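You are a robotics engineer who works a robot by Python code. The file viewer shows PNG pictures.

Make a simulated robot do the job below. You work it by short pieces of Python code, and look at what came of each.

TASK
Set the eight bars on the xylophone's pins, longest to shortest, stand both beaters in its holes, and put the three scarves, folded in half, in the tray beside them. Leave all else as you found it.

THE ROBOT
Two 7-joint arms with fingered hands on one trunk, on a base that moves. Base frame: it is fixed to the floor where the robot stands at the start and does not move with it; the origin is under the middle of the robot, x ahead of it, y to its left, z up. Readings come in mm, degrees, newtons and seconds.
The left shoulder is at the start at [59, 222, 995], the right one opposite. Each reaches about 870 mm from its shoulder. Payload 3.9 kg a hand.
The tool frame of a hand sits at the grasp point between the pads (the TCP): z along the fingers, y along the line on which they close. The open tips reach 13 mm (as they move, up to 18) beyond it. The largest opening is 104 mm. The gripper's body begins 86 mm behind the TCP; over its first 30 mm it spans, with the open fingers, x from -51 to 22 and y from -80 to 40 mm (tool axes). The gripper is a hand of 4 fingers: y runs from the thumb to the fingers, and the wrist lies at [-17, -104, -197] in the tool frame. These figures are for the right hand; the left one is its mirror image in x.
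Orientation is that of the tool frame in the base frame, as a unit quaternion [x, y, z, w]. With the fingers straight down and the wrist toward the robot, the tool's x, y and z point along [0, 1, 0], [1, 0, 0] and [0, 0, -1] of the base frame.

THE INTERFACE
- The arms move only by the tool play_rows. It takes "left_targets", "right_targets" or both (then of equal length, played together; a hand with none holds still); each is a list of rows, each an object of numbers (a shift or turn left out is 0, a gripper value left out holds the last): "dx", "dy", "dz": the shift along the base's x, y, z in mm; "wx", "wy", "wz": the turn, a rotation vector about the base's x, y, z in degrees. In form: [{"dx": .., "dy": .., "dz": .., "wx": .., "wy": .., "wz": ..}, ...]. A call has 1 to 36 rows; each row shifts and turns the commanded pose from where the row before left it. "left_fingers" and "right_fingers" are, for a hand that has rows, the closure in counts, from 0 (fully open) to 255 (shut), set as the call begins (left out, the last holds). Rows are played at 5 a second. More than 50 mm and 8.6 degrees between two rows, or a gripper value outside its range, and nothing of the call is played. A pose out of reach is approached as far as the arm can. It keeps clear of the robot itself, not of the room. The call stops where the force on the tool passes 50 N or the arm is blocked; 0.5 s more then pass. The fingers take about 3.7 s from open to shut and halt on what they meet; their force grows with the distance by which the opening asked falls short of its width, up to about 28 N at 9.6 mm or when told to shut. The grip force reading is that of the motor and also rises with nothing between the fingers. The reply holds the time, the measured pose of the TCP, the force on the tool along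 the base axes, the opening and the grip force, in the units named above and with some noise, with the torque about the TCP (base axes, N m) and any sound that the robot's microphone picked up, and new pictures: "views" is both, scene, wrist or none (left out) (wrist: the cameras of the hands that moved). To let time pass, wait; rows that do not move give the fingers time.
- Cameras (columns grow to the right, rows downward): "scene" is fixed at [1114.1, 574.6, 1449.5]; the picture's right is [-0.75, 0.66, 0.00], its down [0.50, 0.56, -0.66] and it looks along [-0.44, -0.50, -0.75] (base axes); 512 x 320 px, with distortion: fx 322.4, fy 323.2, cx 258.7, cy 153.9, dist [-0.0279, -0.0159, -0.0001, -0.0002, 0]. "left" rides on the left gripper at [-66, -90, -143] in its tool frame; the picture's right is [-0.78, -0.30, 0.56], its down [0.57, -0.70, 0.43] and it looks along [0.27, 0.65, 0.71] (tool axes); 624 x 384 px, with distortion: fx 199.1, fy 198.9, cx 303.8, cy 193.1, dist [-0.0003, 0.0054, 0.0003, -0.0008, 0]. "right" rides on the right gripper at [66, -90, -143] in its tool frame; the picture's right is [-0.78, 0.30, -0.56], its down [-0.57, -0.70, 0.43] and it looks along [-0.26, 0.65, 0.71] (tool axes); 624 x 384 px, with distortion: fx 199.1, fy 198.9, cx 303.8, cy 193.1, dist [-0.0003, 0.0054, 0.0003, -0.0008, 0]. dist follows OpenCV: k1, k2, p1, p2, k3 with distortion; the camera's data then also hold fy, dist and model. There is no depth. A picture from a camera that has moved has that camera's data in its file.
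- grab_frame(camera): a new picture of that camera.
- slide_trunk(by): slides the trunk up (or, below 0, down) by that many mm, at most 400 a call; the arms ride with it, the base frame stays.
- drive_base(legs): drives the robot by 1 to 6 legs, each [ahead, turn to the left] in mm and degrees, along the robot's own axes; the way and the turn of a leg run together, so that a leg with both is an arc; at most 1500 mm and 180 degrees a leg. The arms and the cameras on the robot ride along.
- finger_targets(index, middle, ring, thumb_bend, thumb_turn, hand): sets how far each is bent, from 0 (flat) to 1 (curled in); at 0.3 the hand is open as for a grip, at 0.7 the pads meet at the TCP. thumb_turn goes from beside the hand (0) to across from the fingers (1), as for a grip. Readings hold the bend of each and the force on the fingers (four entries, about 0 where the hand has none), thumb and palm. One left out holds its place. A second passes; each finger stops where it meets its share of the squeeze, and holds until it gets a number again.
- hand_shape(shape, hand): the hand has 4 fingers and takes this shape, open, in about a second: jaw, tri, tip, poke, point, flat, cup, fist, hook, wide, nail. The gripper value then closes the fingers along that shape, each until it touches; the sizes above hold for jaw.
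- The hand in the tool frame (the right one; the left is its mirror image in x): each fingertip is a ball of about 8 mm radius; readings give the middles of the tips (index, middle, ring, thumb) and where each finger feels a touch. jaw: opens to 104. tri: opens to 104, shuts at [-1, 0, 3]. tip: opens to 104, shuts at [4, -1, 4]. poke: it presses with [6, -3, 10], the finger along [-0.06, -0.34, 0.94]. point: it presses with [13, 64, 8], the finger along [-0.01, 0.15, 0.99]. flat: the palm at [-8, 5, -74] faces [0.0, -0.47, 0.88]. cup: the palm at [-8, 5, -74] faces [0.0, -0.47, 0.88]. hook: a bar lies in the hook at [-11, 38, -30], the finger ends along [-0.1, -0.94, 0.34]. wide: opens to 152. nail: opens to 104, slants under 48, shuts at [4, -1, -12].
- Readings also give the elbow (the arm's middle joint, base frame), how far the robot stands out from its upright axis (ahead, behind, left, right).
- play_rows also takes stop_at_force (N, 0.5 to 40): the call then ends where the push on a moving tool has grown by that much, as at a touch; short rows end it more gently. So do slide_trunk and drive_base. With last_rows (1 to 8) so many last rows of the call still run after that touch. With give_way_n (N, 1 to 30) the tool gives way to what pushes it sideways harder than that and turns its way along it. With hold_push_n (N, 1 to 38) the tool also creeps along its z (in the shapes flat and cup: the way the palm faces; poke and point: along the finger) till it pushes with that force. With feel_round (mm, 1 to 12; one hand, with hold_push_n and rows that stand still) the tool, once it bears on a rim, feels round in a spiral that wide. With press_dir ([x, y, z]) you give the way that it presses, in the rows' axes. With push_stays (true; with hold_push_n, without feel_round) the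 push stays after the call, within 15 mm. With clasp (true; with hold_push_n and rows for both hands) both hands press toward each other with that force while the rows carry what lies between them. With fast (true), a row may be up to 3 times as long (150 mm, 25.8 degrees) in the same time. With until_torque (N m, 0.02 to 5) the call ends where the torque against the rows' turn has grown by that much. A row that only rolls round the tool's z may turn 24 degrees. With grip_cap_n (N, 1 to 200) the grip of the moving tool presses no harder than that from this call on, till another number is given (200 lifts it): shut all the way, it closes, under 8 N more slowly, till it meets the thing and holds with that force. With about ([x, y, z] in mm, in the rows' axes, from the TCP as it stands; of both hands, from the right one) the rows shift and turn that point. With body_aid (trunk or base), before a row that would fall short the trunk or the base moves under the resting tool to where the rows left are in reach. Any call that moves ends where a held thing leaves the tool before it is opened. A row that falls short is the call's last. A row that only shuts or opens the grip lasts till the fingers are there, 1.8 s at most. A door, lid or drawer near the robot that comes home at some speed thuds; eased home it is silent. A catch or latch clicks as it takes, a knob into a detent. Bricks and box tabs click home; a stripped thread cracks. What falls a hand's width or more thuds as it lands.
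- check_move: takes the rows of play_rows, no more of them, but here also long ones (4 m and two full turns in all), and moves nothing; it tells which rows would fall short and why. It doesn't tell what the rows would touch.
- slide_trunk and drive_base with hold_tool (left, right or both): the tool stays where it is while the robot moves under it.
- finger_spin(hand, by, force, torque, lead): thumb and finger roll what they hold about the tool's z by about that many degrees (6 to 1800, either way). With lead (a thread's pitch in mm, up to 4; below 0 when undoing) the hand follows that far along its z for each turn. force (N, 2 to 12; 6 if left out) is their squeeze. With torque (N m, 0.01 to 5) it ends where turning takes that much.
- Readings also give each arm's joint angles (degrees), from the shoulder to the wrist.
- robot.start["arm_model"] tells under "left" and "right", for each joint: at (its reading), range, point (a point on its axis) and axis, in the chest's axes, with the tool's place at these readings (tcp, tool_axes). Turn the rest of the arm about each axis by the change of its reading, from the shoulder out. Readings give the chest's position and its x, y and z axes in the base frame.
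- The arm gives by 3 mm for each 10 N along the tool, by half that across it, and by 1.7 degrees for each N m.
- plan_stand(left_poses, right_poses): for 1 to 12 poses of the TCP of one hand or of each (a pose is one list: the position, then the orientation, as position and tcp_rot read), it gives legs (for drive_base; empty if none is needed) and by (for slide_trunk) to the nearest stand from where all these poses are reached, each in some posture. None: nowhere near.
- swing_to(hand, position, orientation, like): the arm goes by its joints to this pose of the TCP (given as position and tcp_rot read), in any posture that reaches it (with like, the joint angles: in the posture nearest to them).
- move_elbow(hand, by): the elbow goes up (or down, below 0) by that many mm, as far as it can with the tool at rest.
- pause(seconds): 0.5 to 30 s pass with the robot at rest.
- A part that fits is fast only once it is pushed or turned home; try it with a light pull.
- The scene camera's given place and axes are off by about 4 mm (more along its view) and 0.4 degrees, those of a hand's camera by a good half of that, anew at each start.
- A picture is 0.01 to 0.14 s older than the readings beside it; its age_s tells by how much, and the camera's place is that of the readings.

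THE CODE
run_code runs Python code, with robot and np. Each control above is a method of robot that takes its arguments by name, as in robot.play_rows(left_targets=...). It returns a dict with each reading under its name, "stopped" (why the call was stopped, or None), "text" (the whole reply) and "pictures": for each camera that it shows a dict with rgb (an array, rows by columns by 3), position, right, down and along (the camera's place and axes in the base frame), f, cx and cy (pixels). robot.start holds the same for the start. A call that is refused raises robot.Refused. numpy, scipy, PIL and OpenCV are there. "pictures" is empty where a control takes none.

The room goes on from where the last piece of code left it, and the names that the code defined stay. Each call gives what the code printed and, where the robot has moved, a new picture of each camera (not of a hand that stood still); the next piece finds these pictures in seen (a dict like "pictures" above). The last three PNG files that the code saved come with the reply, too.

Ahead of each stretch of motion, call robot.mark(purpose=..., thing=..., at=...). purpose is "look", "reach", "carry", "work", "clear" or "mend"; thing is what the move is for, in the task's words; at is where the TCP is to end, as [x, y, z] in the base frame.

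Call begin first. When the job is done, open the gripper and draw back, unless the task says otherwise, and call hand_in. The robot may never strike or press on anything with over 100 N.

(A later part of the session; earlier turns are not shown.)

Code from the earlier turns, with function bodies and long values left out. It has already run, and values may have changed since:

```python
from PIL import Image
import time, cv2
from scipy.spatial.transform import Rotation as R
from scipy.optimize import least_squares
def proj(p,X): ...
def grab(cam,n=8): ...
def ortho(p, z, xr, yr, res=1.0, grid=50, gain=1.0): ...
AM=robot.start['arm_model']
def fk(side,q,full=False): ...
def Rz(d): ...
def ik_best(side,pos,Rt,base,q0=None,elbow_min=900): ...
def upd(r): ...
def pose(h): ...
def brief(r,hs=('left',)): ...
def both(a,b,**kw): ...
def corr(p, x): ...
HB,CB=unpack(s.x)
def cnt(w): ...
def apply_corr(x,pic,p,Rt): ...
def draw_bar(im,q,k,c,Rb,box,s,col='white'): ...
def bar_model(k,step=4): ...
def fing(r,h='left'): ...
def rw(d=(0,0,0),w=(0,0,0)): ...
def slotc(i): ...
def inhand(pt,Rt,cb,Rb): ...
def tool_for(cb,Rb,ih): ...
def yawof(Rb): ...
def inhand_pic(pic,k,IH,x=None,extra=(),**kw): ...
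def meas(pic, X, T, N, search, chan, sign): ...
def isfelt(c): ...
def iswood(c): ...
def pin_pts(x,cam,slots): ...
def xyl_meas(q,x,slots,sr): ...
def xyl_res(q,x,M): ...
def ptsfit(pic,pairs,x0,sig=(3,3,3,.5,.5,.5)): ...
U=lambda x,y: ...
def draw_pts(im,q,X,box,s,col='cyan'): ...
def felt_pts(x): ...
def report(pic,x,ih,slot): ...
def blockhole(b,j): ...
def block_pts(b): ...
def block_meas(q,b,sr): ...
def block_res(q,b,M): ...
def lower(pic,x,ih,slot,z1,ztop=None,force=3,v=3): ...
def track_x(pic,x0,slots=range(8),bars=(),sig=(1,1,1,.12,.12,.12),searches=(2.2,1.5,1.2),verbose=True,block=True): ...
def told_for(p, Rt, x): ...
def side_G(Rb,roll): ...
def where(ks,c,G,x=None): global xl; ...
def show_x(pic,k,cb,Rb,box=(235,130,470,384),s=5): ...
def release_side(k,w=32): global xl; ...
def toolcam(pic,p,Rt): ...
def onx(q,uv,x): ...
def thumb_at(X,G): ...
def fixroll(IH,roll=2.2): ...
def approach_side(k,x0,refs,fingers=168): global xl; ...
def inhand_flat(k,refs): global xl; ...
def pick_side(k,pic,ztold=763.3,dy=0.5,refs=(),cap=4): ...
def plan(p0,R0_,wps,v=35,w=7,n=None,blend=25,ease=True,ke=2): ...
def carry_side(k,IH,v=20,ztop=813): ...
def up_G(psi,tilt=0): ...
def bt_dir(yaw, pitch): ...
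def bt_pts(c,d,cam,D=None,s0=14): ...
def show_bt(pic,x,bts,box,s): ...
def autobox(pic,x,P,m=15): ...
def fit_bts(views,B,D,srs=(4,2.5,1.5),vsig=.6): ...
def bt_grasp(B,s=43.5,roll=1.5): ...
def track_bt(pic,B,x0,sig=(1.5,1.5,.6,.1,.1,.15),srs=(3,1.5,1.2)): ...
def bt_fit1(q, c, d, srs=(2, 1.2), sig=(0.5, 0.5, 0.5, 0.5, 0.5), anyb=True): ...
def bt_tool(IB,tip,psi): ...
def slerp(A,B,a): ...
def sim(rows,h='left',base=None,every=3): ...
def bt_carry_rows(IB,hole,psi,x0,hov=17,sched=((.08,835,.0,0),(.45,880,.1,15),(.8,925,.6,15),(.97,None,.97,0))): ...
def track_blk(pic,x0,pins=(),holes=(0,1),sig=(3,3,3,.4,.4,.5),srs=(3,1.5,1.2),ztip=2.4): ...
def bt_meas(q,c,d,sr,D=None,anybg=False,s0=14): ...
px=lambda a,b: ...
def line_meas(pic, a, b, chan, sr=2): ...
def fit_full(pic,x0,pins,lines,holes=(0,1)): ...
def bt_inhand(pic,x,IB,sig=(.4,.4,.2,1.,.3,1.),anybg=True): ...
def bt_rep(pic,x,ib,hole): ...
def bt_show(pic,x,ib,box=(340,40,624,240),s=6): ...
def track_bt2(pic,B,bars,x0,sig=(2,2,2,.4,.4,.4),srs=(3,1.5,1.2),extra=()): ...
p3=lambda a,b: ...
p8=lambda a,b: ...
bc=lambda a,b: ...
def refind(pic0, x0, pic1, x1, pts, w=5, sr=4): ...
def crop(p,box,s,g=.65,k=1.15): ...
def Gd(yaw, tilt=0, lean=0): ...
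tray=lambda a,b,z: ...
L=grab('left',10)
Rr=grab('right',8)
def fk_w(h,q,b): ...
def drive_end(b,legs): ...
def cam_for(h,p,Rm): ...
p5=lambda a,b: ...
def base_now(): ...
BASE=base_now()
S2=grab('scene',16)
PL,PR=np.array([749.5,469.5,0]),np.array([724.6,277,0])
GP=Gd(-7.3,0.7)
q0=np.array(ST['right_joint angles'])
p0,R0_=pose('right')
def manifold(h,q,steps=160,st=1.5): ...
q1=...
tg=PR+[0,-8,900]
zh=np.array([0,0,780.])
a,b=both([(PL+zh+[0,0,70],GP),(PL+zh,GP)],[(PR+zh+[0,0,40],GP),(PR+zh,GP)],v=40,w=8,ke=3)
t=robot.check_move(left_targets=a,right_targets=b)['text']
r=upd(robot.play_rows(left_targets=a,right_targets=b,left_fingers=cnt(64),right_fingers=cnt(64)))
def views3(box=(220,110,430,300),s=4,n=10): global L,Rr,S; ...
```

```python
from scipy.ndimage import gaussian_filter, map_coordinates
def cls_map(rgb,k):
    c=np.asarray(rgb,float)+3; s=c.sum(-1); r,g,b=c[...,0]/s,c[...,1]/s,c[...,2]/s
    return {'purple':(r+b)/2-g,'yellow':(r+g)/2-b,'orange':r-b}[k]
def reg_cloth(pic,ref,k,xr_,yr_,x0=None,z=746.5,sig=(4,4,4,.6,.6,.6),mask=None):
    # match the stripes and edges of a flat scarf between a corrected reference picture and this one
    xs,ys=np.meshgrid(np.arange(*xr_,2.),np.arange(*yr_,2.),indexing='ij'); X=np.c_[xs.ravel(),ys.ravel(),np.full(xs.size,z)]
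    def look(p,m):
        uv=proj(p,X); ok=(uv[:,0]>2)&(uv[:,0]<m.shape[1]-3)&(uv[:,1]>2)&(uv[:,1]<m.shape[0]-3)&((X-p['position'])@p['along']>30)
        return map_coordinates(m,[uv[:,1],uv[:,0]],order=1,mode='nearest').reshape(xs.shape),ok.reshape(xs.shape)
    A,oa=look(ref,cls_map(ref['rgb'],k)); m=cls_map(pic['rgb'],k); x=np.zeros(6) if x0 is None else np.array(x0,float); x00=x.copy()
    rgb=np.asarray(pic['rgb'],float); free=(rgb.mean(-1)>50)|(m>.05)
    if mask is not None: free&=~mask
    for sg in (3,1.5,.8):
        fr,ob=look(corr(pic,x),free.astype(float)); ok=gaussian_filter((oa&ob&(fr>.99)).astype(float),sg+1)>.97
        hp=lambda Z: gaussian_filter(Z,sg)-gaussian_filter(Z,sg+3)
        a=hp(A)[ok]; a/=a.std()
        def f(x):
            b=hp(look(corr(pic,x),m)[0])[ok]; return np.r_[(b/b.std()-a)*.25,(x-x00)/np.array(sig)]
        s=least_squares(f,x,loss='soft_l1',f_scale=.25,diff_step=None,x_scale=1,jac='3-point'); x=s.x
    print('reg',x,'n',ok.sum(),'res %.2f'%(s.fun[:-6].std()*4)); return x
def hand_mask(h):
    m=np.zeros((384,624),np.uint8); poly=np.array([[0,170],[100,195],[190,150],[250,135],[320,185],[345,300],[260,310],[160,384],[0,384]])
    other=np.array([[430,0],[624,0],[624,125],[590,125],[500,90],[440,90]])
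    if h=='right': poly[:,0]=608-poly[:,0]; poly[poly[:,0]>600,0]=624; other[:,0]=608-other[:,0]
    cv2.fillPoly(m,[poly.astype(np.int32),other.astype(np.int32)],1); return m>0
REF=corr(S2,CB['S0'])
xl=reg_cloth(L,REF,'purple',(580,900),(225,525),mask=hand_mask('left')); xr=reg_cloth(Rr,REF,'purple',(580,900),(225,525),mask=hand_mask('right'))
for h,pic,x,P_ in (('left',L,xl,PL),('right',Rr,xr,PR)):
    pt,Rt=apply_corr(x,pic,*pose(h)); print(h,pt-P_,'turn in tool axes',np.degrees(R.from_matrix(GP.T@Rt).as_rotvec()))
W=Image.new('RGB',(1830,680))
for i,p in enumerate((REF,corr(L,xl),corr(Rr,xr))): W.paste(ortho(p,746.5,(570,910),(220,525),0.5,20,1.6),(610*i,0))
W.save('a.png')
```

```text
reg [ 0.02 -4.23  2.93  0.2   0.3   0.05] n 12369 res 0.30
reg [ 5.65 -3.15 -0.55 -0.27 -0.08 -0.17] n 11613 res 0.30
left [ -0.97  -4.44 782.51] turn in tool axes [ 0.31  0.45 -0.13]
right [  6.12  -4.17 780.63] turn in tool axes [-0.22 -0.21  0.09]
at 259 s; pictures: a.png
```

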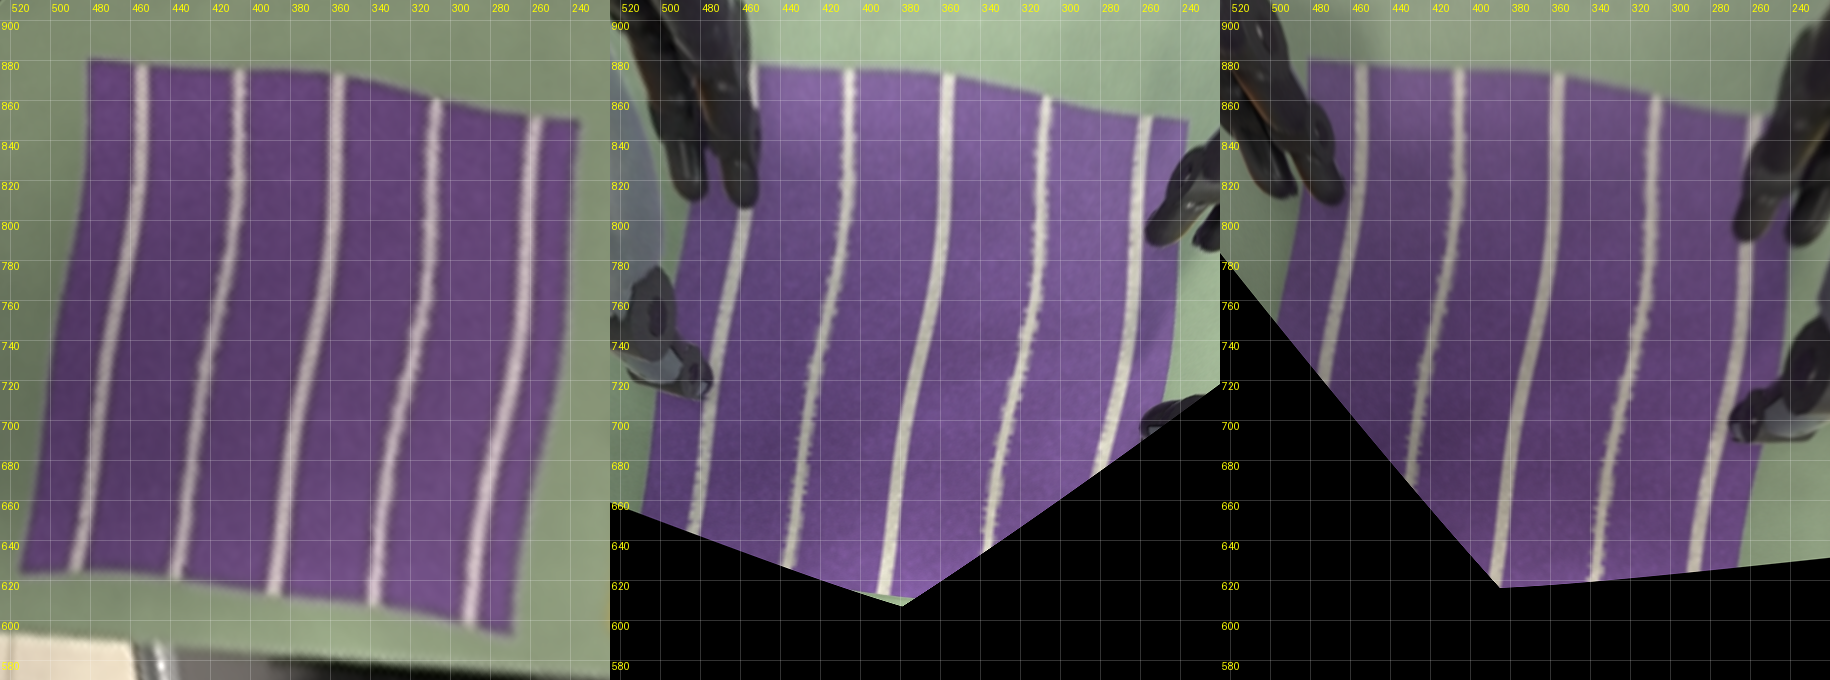

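```python
def two_true(wl,wr,**kw):
    pl=apply_corr(xl,L,*pose('left')); pr=apply_corr(xr,Rr,*pose('right'))
    n=max(len(plan(*pl,wl,**kw)),len(plan(*pr,wr,**kw))); return plan(*pl,wl,n=n,**kw),plan(*pr,wr,n=n,**kw)
Zs=lambda z: np.array([0,0,z*1.])
a,b=two_true([(PL+Zs(769),GP),(PL+Zs(763),GP)],[(PR+Zs(769),GP),(PR+Zs(763),GP)],v=7,blend=3)
r=upd(robot.play_rows(left_targets=a,right_targets=b,stop_at_force=4)); brief(r,('left','right'))
robot.mark(purpose='work',thing='purple scarf',at=[749.5,469.5,759.])
r=upd(robot.play_rows(left_targets=[rw()]*4,right_targets=[rw()]*4,hold_push_n=4)); brief(r,('left','right')); fing(r); fing(r,'right')
views3(); LP1,RP1=L,Rr
```

```text
t 260.2 stopped None
 left p [750.5 473.3 760.9] F [ 0.4 -0.1  0.2] T [ 0.    0.07 -0.01] w 63.4 g 0.1 q [ 25.  57. -58.  99.  25. -37.  48.] elb [ 341.  630. 1072.]
 right p [718.2 280.8 762.2] F [-0.4  0.2 -0.2] T [-0.01 -0.06 -0.02] w 63.6 g 0.3 q [ 43.  21. -82.  91.   8. -84. 106.] elb [ 554.  -61. 1023.]
t 261.4 stopped None
 left p [750.8 473.5 755.1] F [-0.2 -0.1  1.7] T [-0.05  0.09 -0.03] w 63.5 g 0.0 q [ 24.  56. -58.  98.  25. -37.  47.] elb [ 342.  628. 1069.]
 right p [718.7 281.5 755.7] F [-0.4  0.3 -0.1] T [-0.03 -0.06 -0.03] w 63.6 g 0.2 q [ 43.  20. -83.  90.   8. -84. 106.] elb [ 552.  -59. 1021.]
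 ff [0.0, 0.0, 0.1, 0.0, 0.0, 0.0] tips [[-9.4, 38.9, 4.4], [10.4, 38.7, 4.6], [29.3, -7.6, -53.7], [-0.2, -40.9, 2.8]] touch None
 ff [0.1, 0.0, 0.0, 0.0, 0.0, 0.0] tips [[10.0, 38.8, 3.9], [-11.1, 39.6, 4.4], [-30.1, -6.9, -53.8], [0.1, -41.1, 3.1]] touch None
at 261 s; pictures: scene, right, left, a.png
```

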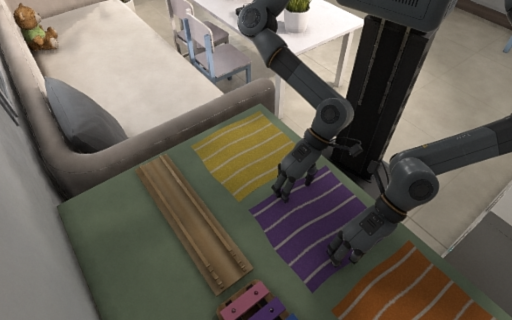

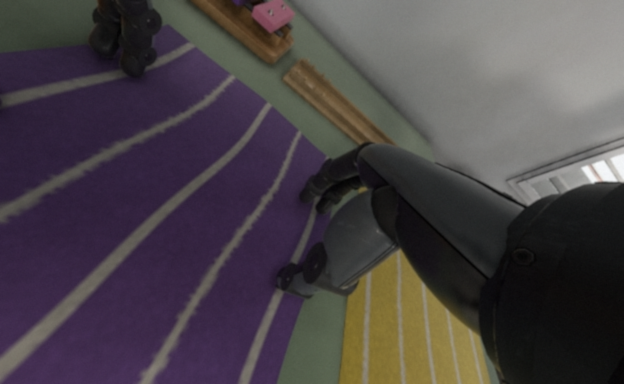

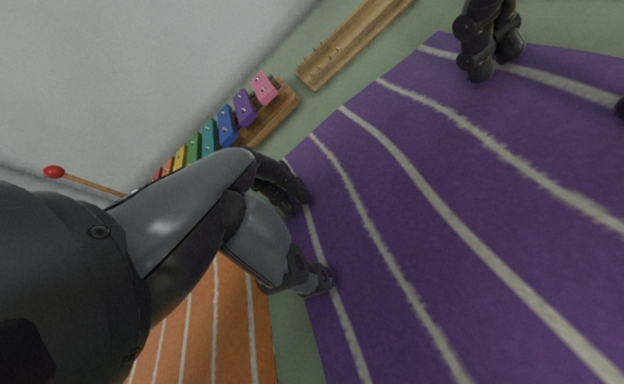

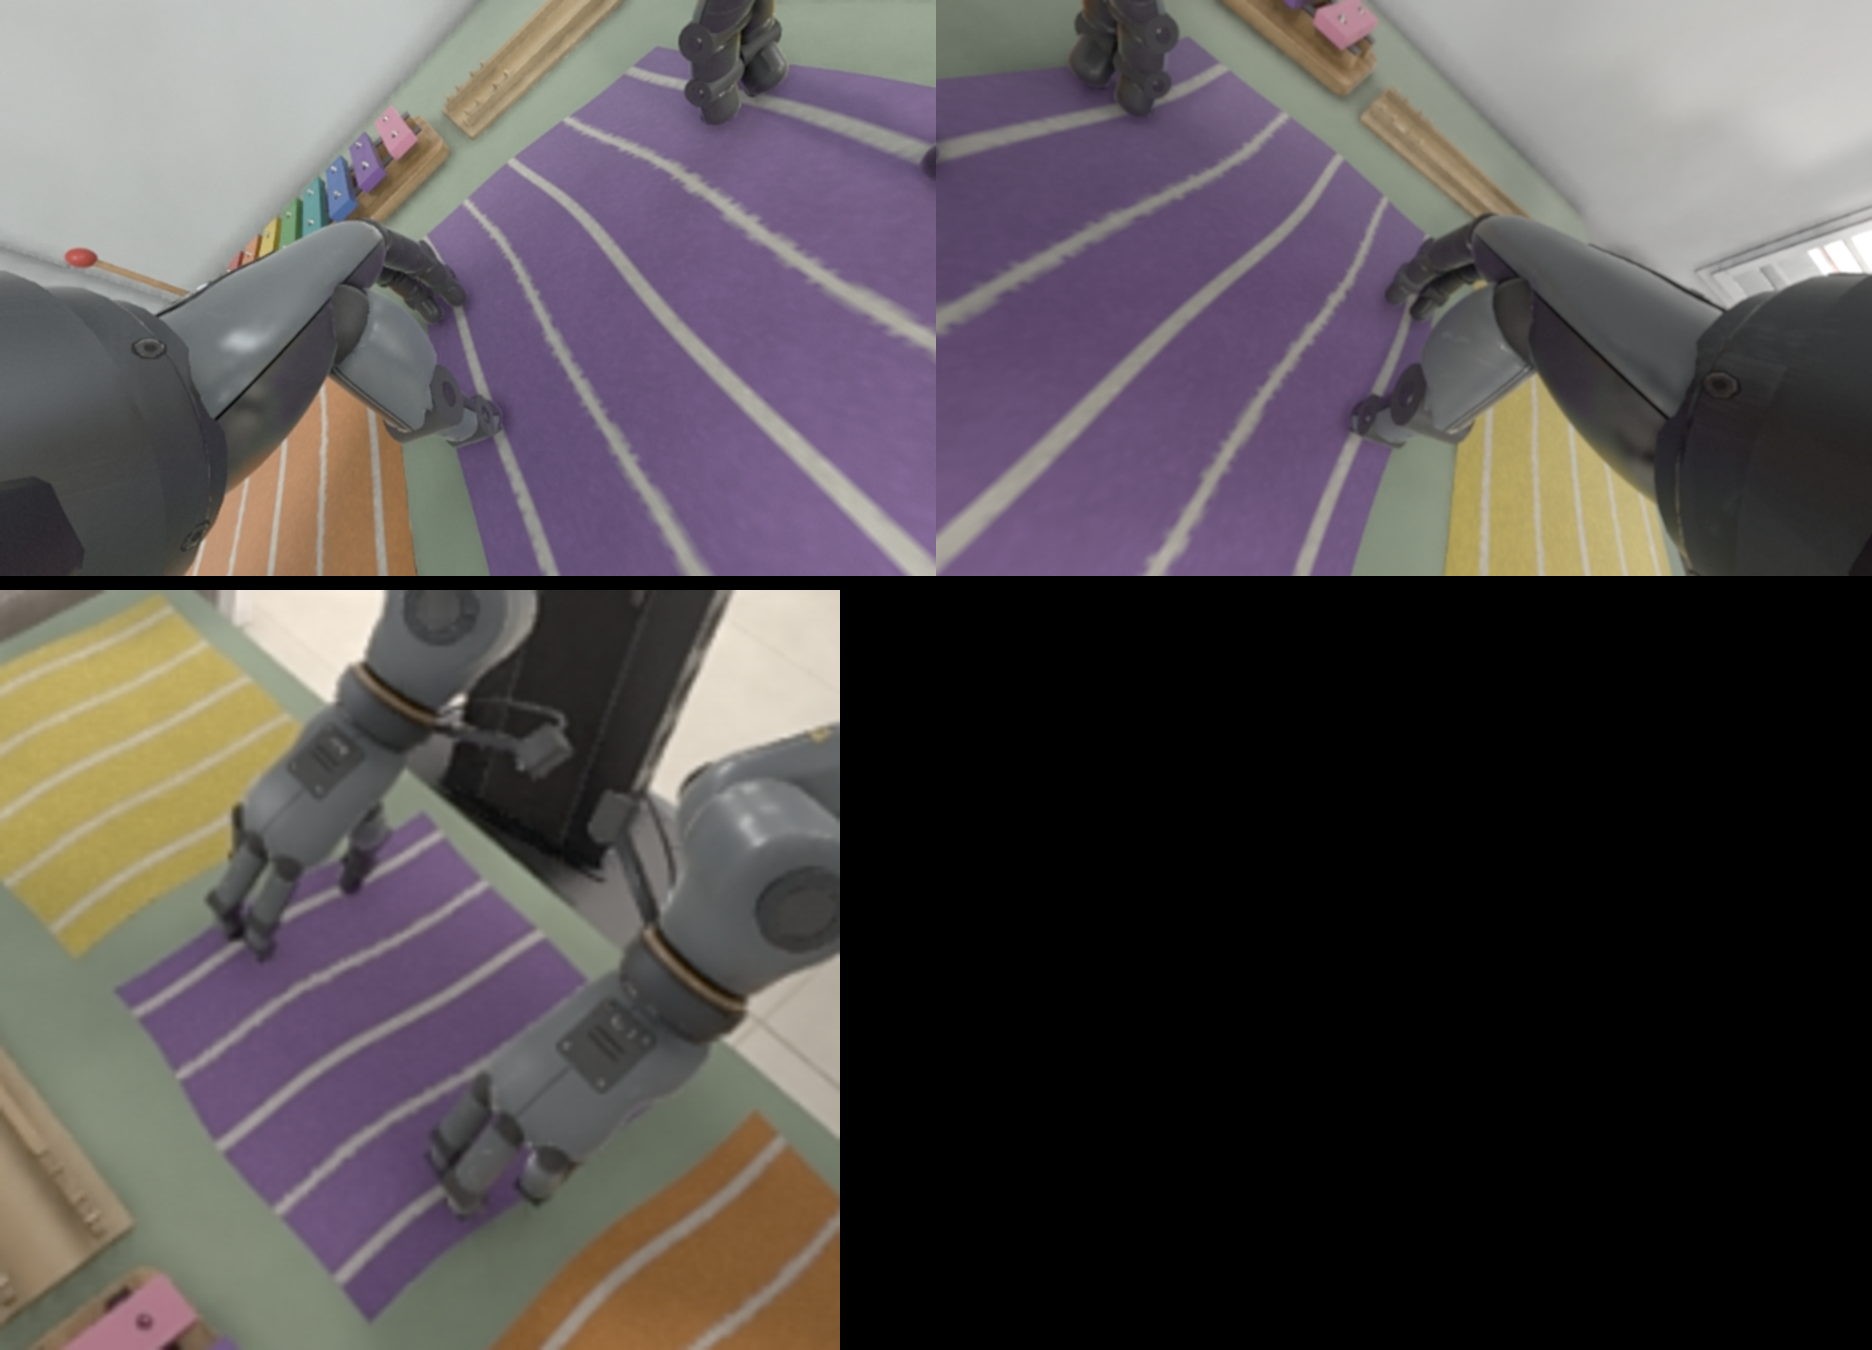

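```python
r=upd(robot.play_rows(left_targets=[rw()]*5,right_targets=[rw()]*5,hold_push_n=4)); brief(r,('left','right')); fing(r); fing(r,'right'); print(r['text'][:1500])
```

```text
t 262.7 stopped None
 left p [750.4 473.3 754.7] F [0.1 0.3 2.7] T [-0.02  0.05 -0.03] w 61.4 g 0.1 q [ 24.  56. -58.  98.  25. -37.  47.] elb [ 342.  628. 1069.]
 right p [718.5 281.7 754.1] F [ 0.2 -0.2  4. ] T [-0.02  0.12 -0.01] w 63.4 g 0.1 q [ 42.  20. -83.  90.   8. -83. 106.] elb [ 551.  -59. 1021.]
 ff [0.0, 0.1, 0.1, 0.1, 0.0, 0.0] tips [[-9.4, 38.9, 4.4], [11.2, 39.8, 3.5], [29.3, -7.6, -53.7], [0.3, -40.3, 2.5]] touch None
 ff [0.0, 0.0, 0.0, 0.0, 0.0, 0.0] tips [[10.0, 38.8, 3.9], [-11.1, 39.6, 4.4], [-30.1, -6.9, -53.8], [0.1, -41.1, 3.1]] touch None
t: 262.7
left_position: [750.4, 473.3, 754.7]
left_tcp_rot: [0.75, 0.661, 0.003, 0.008]
left_ft_force: [0.1, 0.3, 2.7]
left_mean force: [0.11, 0.19, 3.58]
left_torque: [-0.02, 0.05, -0.03]
left_width: 61.4
left_grasp_force: 0.1
left_shape: tri
left_bend: [0.46, 0.46, 0.95, 0.48, 0.99]
left_finger forces: [0.0, 0.1, 0.1, 0.1, 0.0, 0.0]
left_fingertips: [[-9.4, 38.9, 4.4], [11.2, 39.8, 3.5], [29.3, -7.6, -53.7], [0.3, -40.3, 2.5]]
left_joint angles: [24.5, 56.4, -58.4, 98.0, 24.7, -36.7, 47.4]
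left_elbow: [342.1, 628.1, 1068.9]
right_position: [718.5, 281.7, 754.1]
right_tcp_rot: [0.75, 0.661, 0.004, -0.002]
right_ft_force: [0.2, -0.2, 4.0]
right_mean force: [-0.1, -0.06, 2.82]
right_torque: [-0.02, 0.12, -0.01]
right_width: 63.4
right_grasp_force: 0.1
right_shape: tri
right_bend: [0.46, 0.45, 0.95, 0.46, 0.99]
right_finger forces: [0.0, 0.0, 0.0, 0.0, 0.0, 0.0]
right_fingertips: [[10.0, 38.8, 3.9], [-11.1, 39.6, 4.4], [-30.1, -6.9, -53.8], [0.1, -41.1, 3.1]]
right_joint angles: [42.5, 20.4, -82.6, 89.6, 7.8, -83.2, 106.1]
right_elbow: [550.9, -58.8, 1020.9]
left joints allow a turn about the tool's z of: [20.0, -30.0]
right joints allow a turn about the tool's z of: [50.0, -170.0]
trunk travel left (down, up): [-674.0, 266.0]
robot x, y, heading: [229.0, 163.9, 9.8]
stands out: [640.0, 240.0, 510.0, 340.0]
chest position: [226.4, 160.3, 1221.6]
chest axes: [[0.9856, 0.1691, 0.0005], [-0.1691, 0.9856, 0.0], [-0.0005, -0.0001, 1.0]]
at 263 s; pictures: scene
```

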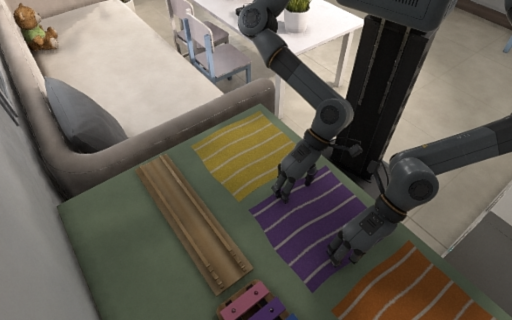

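```python
ax=Rz(-7.3)@[0,1,0]
r=upd(robot.play_rows(left_targets=[rw()]*3,right_targets=[rw((0,0,-.35),.5*ax),rw((0,0,-.35),.5*ax),rw()],hold_push_n=5)); brief(r,('left','right')); fing(r); fing(r,'right'); print(r.get('left_mean force'),r.get('right_mean force'))
```

```text
t 263.8 stopped None
 left p [750.4 473.1 755. ] F [1.3 0.2 5.6] T [ 0.    0.27 -0.03] w 63.6 g 0.0 q [ 25.  56. -58.  98.  25. -37.  47.] elb [ 342.  627. 1069.]
 right p [718.7 281.5 754.2] F [0.2 1.  5.2] T [-0.07 -0.31  0.05] w 63.8 g 0.1 q [ 43.  20. -82.  90.   8. -83. 105.] elb [ 552.  -58. 1021.]
 ff [0.1, 0.0, 0.0, 0.1, 0.4, 0.0] tips [[-9.4, 38.9, 4.4], [11.2, 39.8, 3.5], [29.3, -7.6, -53.7], [-0.2, -39.6, 3.2]] touch [None, None, None, [-4.0, -46.6, 12.2]]
 ff [0.1, 0.0, 0.0, 0.0, 0.1, 0.1] tips [[10.0, 38.8, 3.9], [-11.1, 39.6, 4.4], [-30.1, -6.9, -53.8], [0.1, -41.1, 3.1]] touch None
None None
at 264 s; pictures: scene
```

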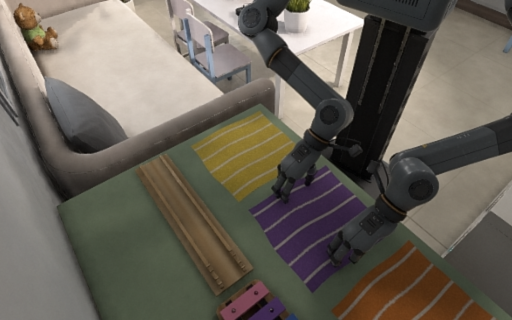

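```python
a=[rw((0,0,0),.7*ax)]+[rw((0,0,0),.06*ax)]*11; b=[rw((0,0,0),-.1*ax)]+[rw((0,0,0),.05*ax)]*11
r=upd(robot.play_rows(left_targets=a,right_targets=b,left_fingers=255,right_fingers=255,hold_push_n=6,grip_cap_n=12)); brief(r,('left','right')); fing(r); fing(r,'right')
views3()
```

```text
t 266.7 stopped None
 left p [751.7 472.3 756.8] F [-0.3 -0.5  9. ] T [-0.02  0.15 -0.01] w 0.0 g 4.9 q [ 26.  57. -59.  98.  27. -37.  46.] elb [ 347.  628. 1072.]
 right p [719.  281.7 754.3] F [1.8 0.9 4.5] T [-0.06 -0.1   0.01] w 23.9 g 0.2 q [ 42.  20. -82.  90.   9. -83. 105.] elb [ 552.  -60. 1021.]
 ff [0.1, 0.0, 0.0, 0.1, 0.0, 0.1] tips [[-7.4, 4.3, 4.2], [11.6, 3.9, 4.4], [29.3, -7.6, -53.7], [0.6, -13.7, 4.3]] touch None
 ff [0.0, 0.0, 0.0, 0.0, 0.0, 0.1] tips [[8.4, 26.6, 3.8], [-11.4, 6.7, 4.2], [-30.1, -6.9, -53.8], [0.4, -23.2, 1.8]] touch None
at 267 s; pictures: scene, right, left, a.png
```

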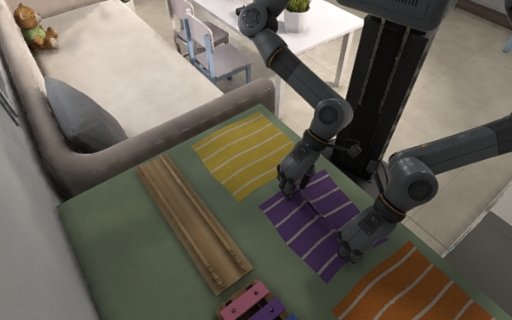

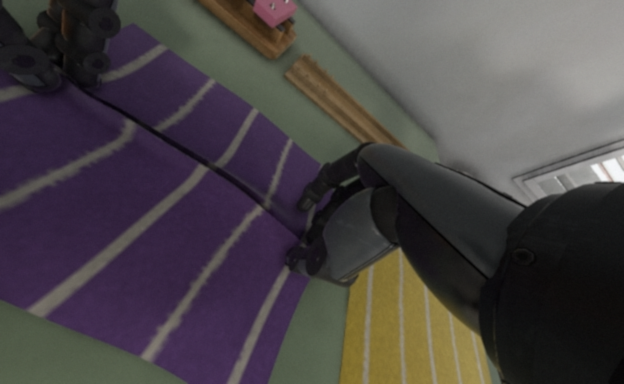

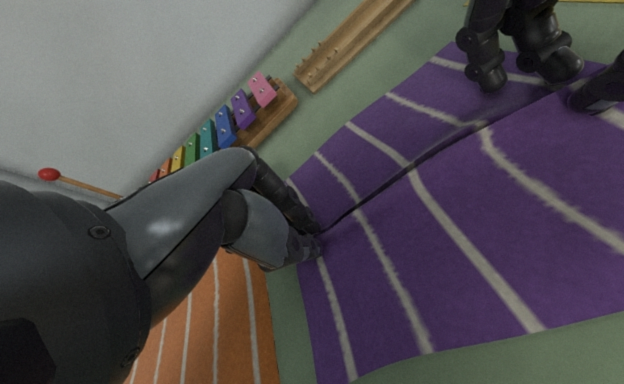

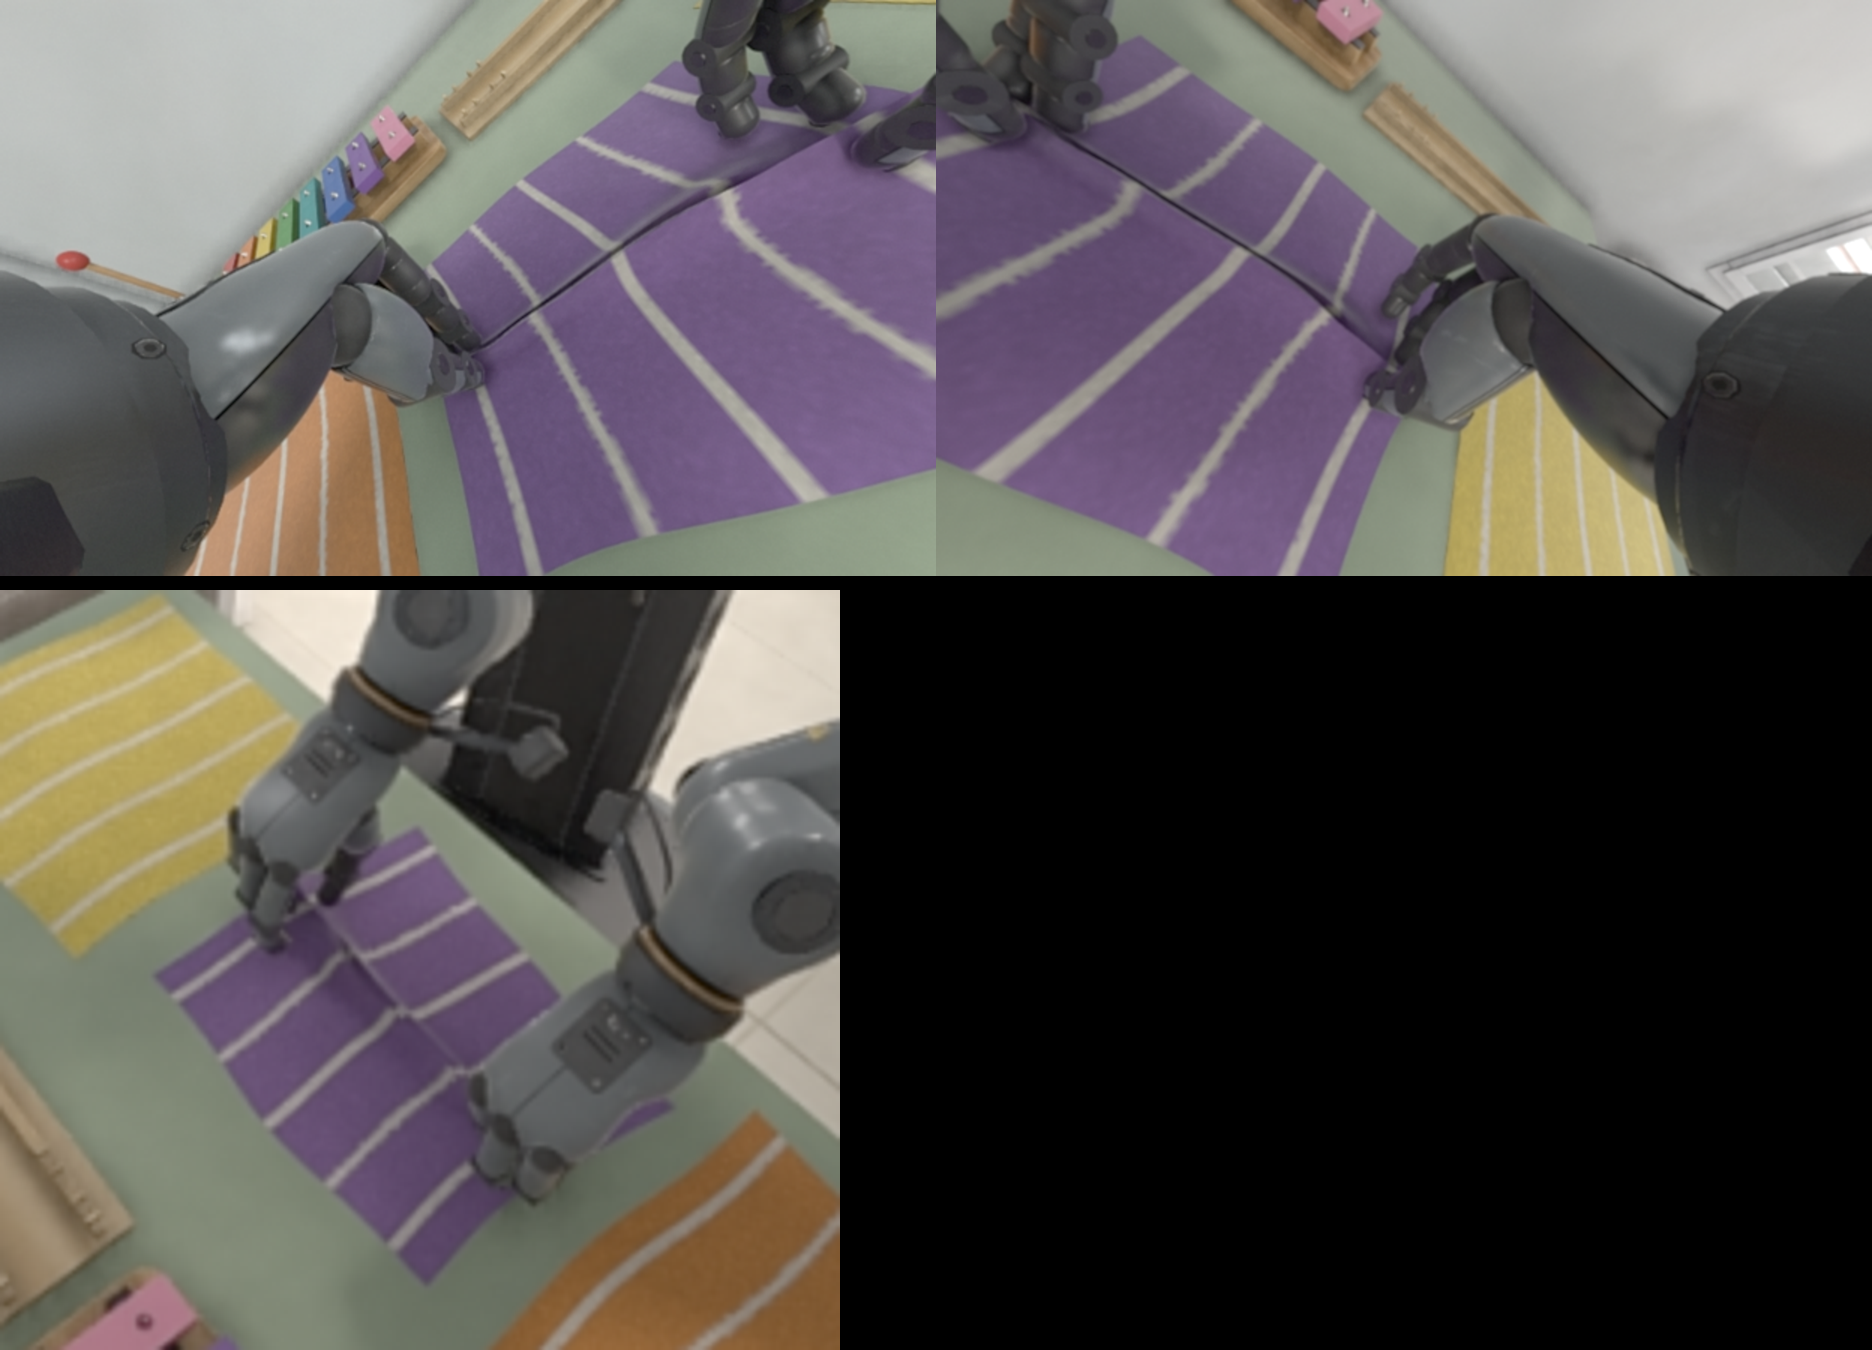

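```python
print(r['text'][:1800])
W=Image.new('RGB',(1900,1400)); W.paste(ortho(corr(S,CB['S0']),746.5,(570,910),(220,525),0.5,20,1.6),(0,0)); W.paste(crop(L,(400,0,624,160),5),(620,0)); W.paste(crop(Rr,(0,0,200,140),4),(0,820)); W.paste(crop(Rr,(230,150,400,300),4),(820,810)); W.save('a.png')
```

```text
t: 266.7
left_position: [751.7, 472.3, 756.8]
left_tcp_rot: [0.752, 0.659, -0.003, 0.002]
left_ft_force: [-0.3, -0.5, 9.0]
left_torque: [-0.02, 0.15, -0.01]
left_width: 0.0
left_grasp_force: 4.9
left_shape: tri
left_bend: [0.69, 0.71, 0.95, 0.7, 1.0]
left_finger forces: [0.1, 0.0, 0.0, 0.1, 0.0, 0.1]
left_fingertips: [[-7.4, 4.3, 4.2], [11.6, 3.9, 4.4], [29.3, -7.6, -53.7], [0.6, -13.7, 4.3]]
left_joint angles: [25.8, 56.6, -59.1, 97.9, 27.1, -37.3, 46.2]
left_elbow: [347.0, 628.1, 1072.1]
right_position: [719.0, 281.7, 754.3]
right_tcp_rot: [0.749, 0.663, -0.002, -0.01]
right_ft_force: [1.8, 0.9, 4.5]
right_torque: [-0.06, -0.1, 0.01]
right_width: 23.9
right_grasp_force: 0.2
right_shape: tri
right_bend: [0.55, 0.7, 0.95, 0.58, 1.0]
right_finger forces: [0.0, 0.0, 0.0, 0.0, 0.0, 0.1]
right_fingertips: [[8.4, 26.6, 3.8], [-11.4, 6.7, 4.2], [-30.1, -6.9, -53.8], [0.4, -23.2, 1.8]]
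right_joint angles: [42.4, 20.5, -81.8, 89.6, 9.0, -82.6, 105.1]
right_elbow: [552.0, -60.0, 1021.1]
left joints allow a turn about the tool's z of: [30.0, -30.0]
right joints allow a turn about the tool's z of: [50.0, -170.0]
trunk travel left (down, up): [-674.0, 266.0]
robot x, y, heading: [229.1, 163.9, 9.8]
stands out: [620.0, 240.0, 510.0, 340.0]
chest position: [226.0, 159.9, 1221.7]
chest axes: [[0.9856, 0.1689, 0.0009], [-0.1689, 0.9856, 0.0003], [-0.0009, -0.0005, 1.0]]
at 267 s; pictures: a.png
```

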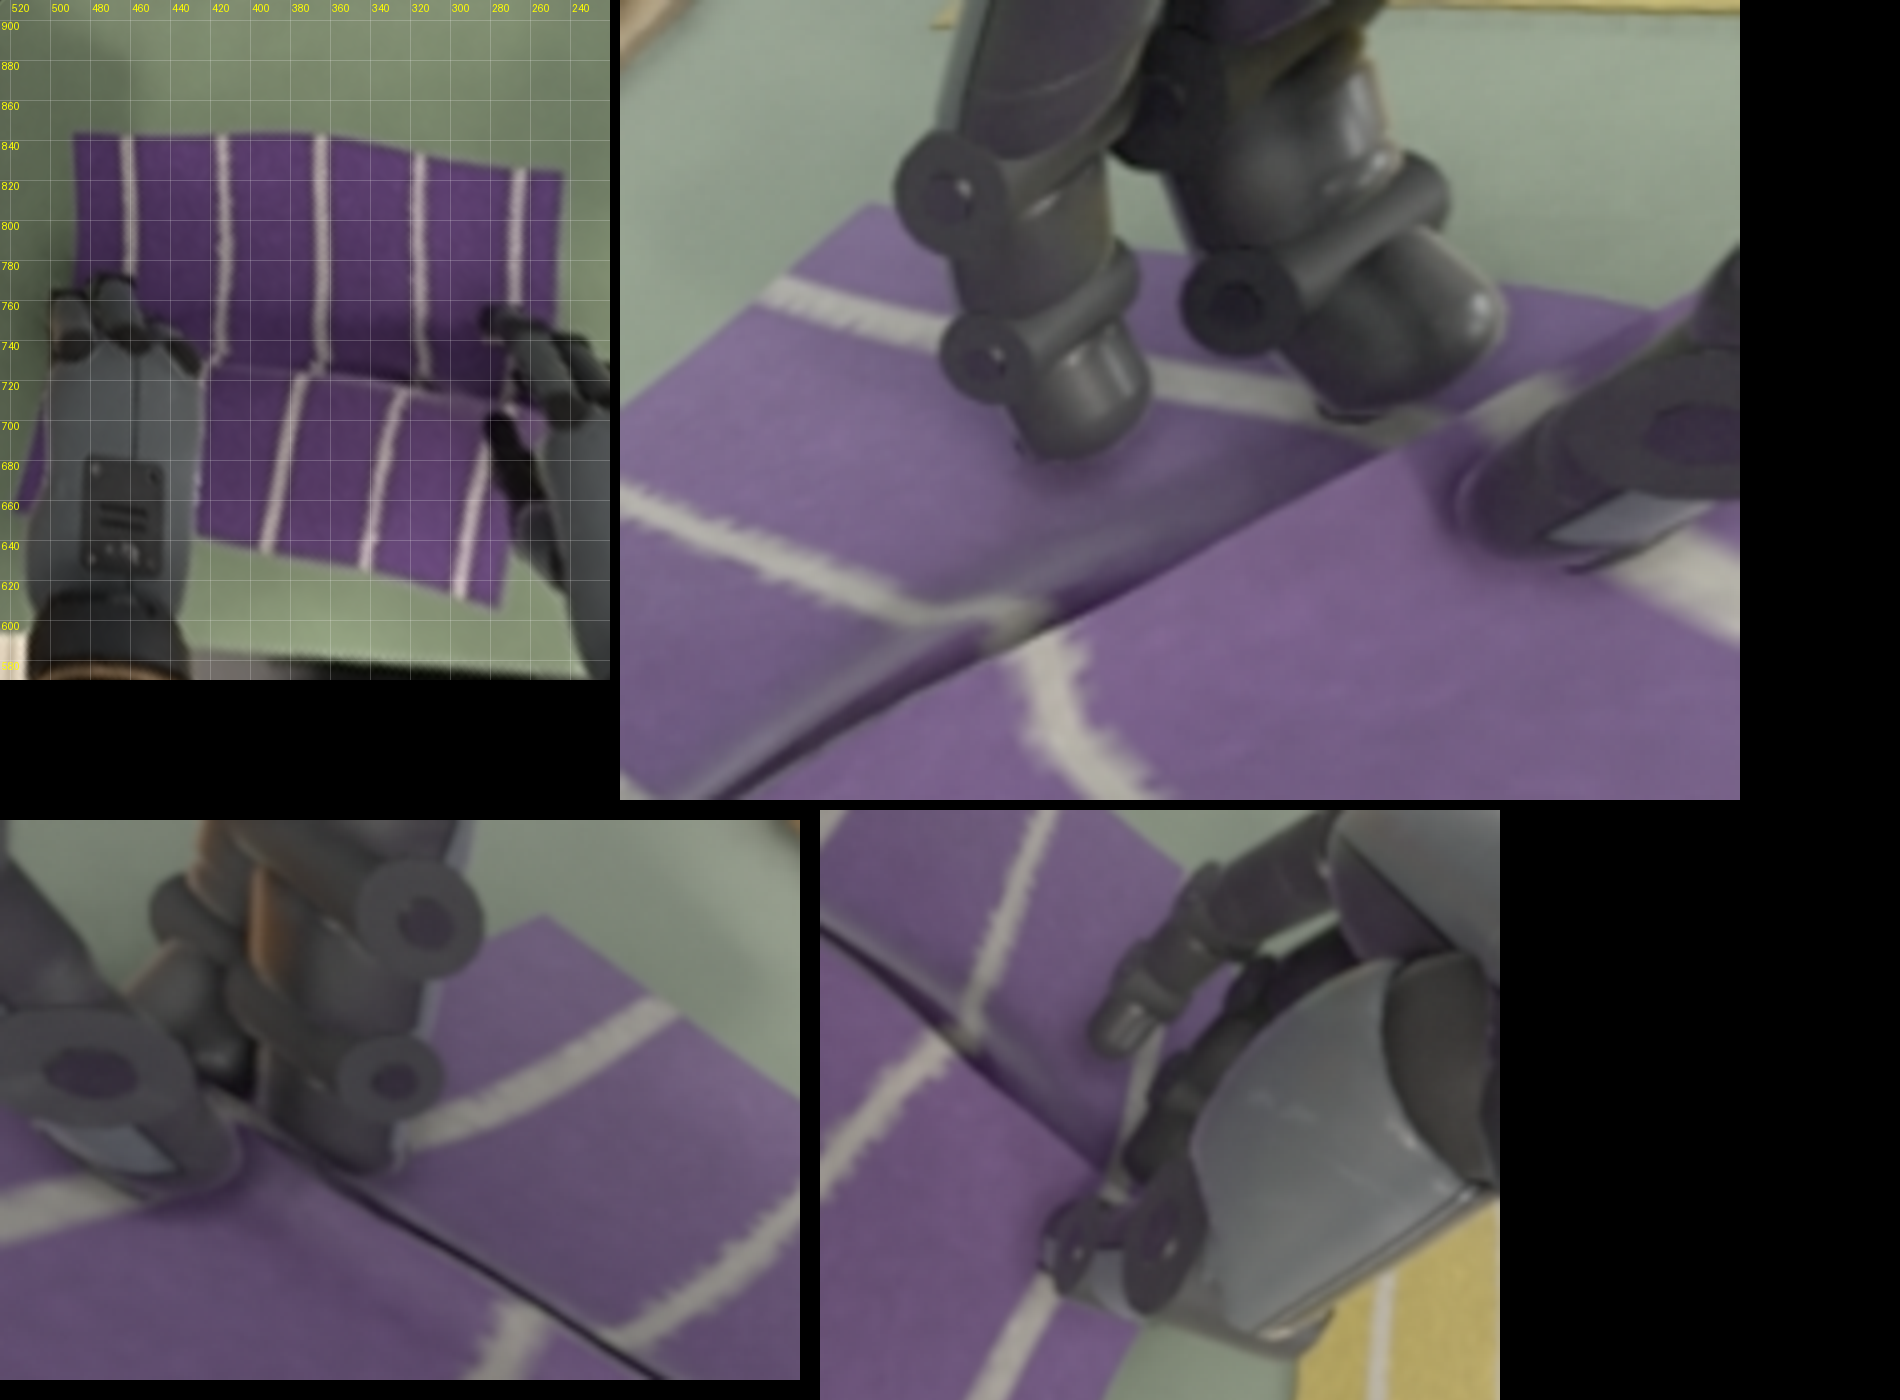

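```python
r=upd(robot.play_rows(left_targets=[rw((0,0,.6))]+[rw()]*5,right_targets=[rw((0,0,.3))]+[rw()]*5,right_fingers=255,grip_cap_n=12)); brief(r,('left','right')); fing(r); fing(r,'right'); print(r['right_bend'],r['left_bend'])
views3()
```

```text
t 269.5 stopped None
 left p [752.9 472.2 757.8] F [ 2.8 -0.5  8.8] T [-0.08  0.13 -0.01] w 0.0 g 11.7 q [ 26.  56. -59.  98.  27. -37.  46.] elb [ 346.  628. 1072.]
 right p [718.5 281.6 753.7] F [-0.1  1.   4. ] T [-0.04 -0.03 -0.01] w 6.8 g 11.6 q [ 42.  20. -82.  89.   9. -83. 105.] elb [ 551.  -58. 1020.]
 ff [0.0, 0.1, 0.1, 0.0, 0.0, 0.1] tips [[-7.3, 2.8, 4.1], [10.2, 3.1, 4.7], [29.5, -4.1, -63.7], [1.3, -13.3, 4.2]] touch None
 ff [0.0, 0.0, 0.1, 0.0, 0.1, 0.1] tips [[8.1, 13.8, 2.4], [-11.6, -1.2, 2.9], [-30.1, -3.4, -64.3], [2.3, -9.8, 0.2]] touch None
[0.67, 0.72, 1.0, 0.66, 1.0] [0.69, 0.71, 1.0, 0.7, 1.0]
at 270 s; pictures: scene, right, a.png
```

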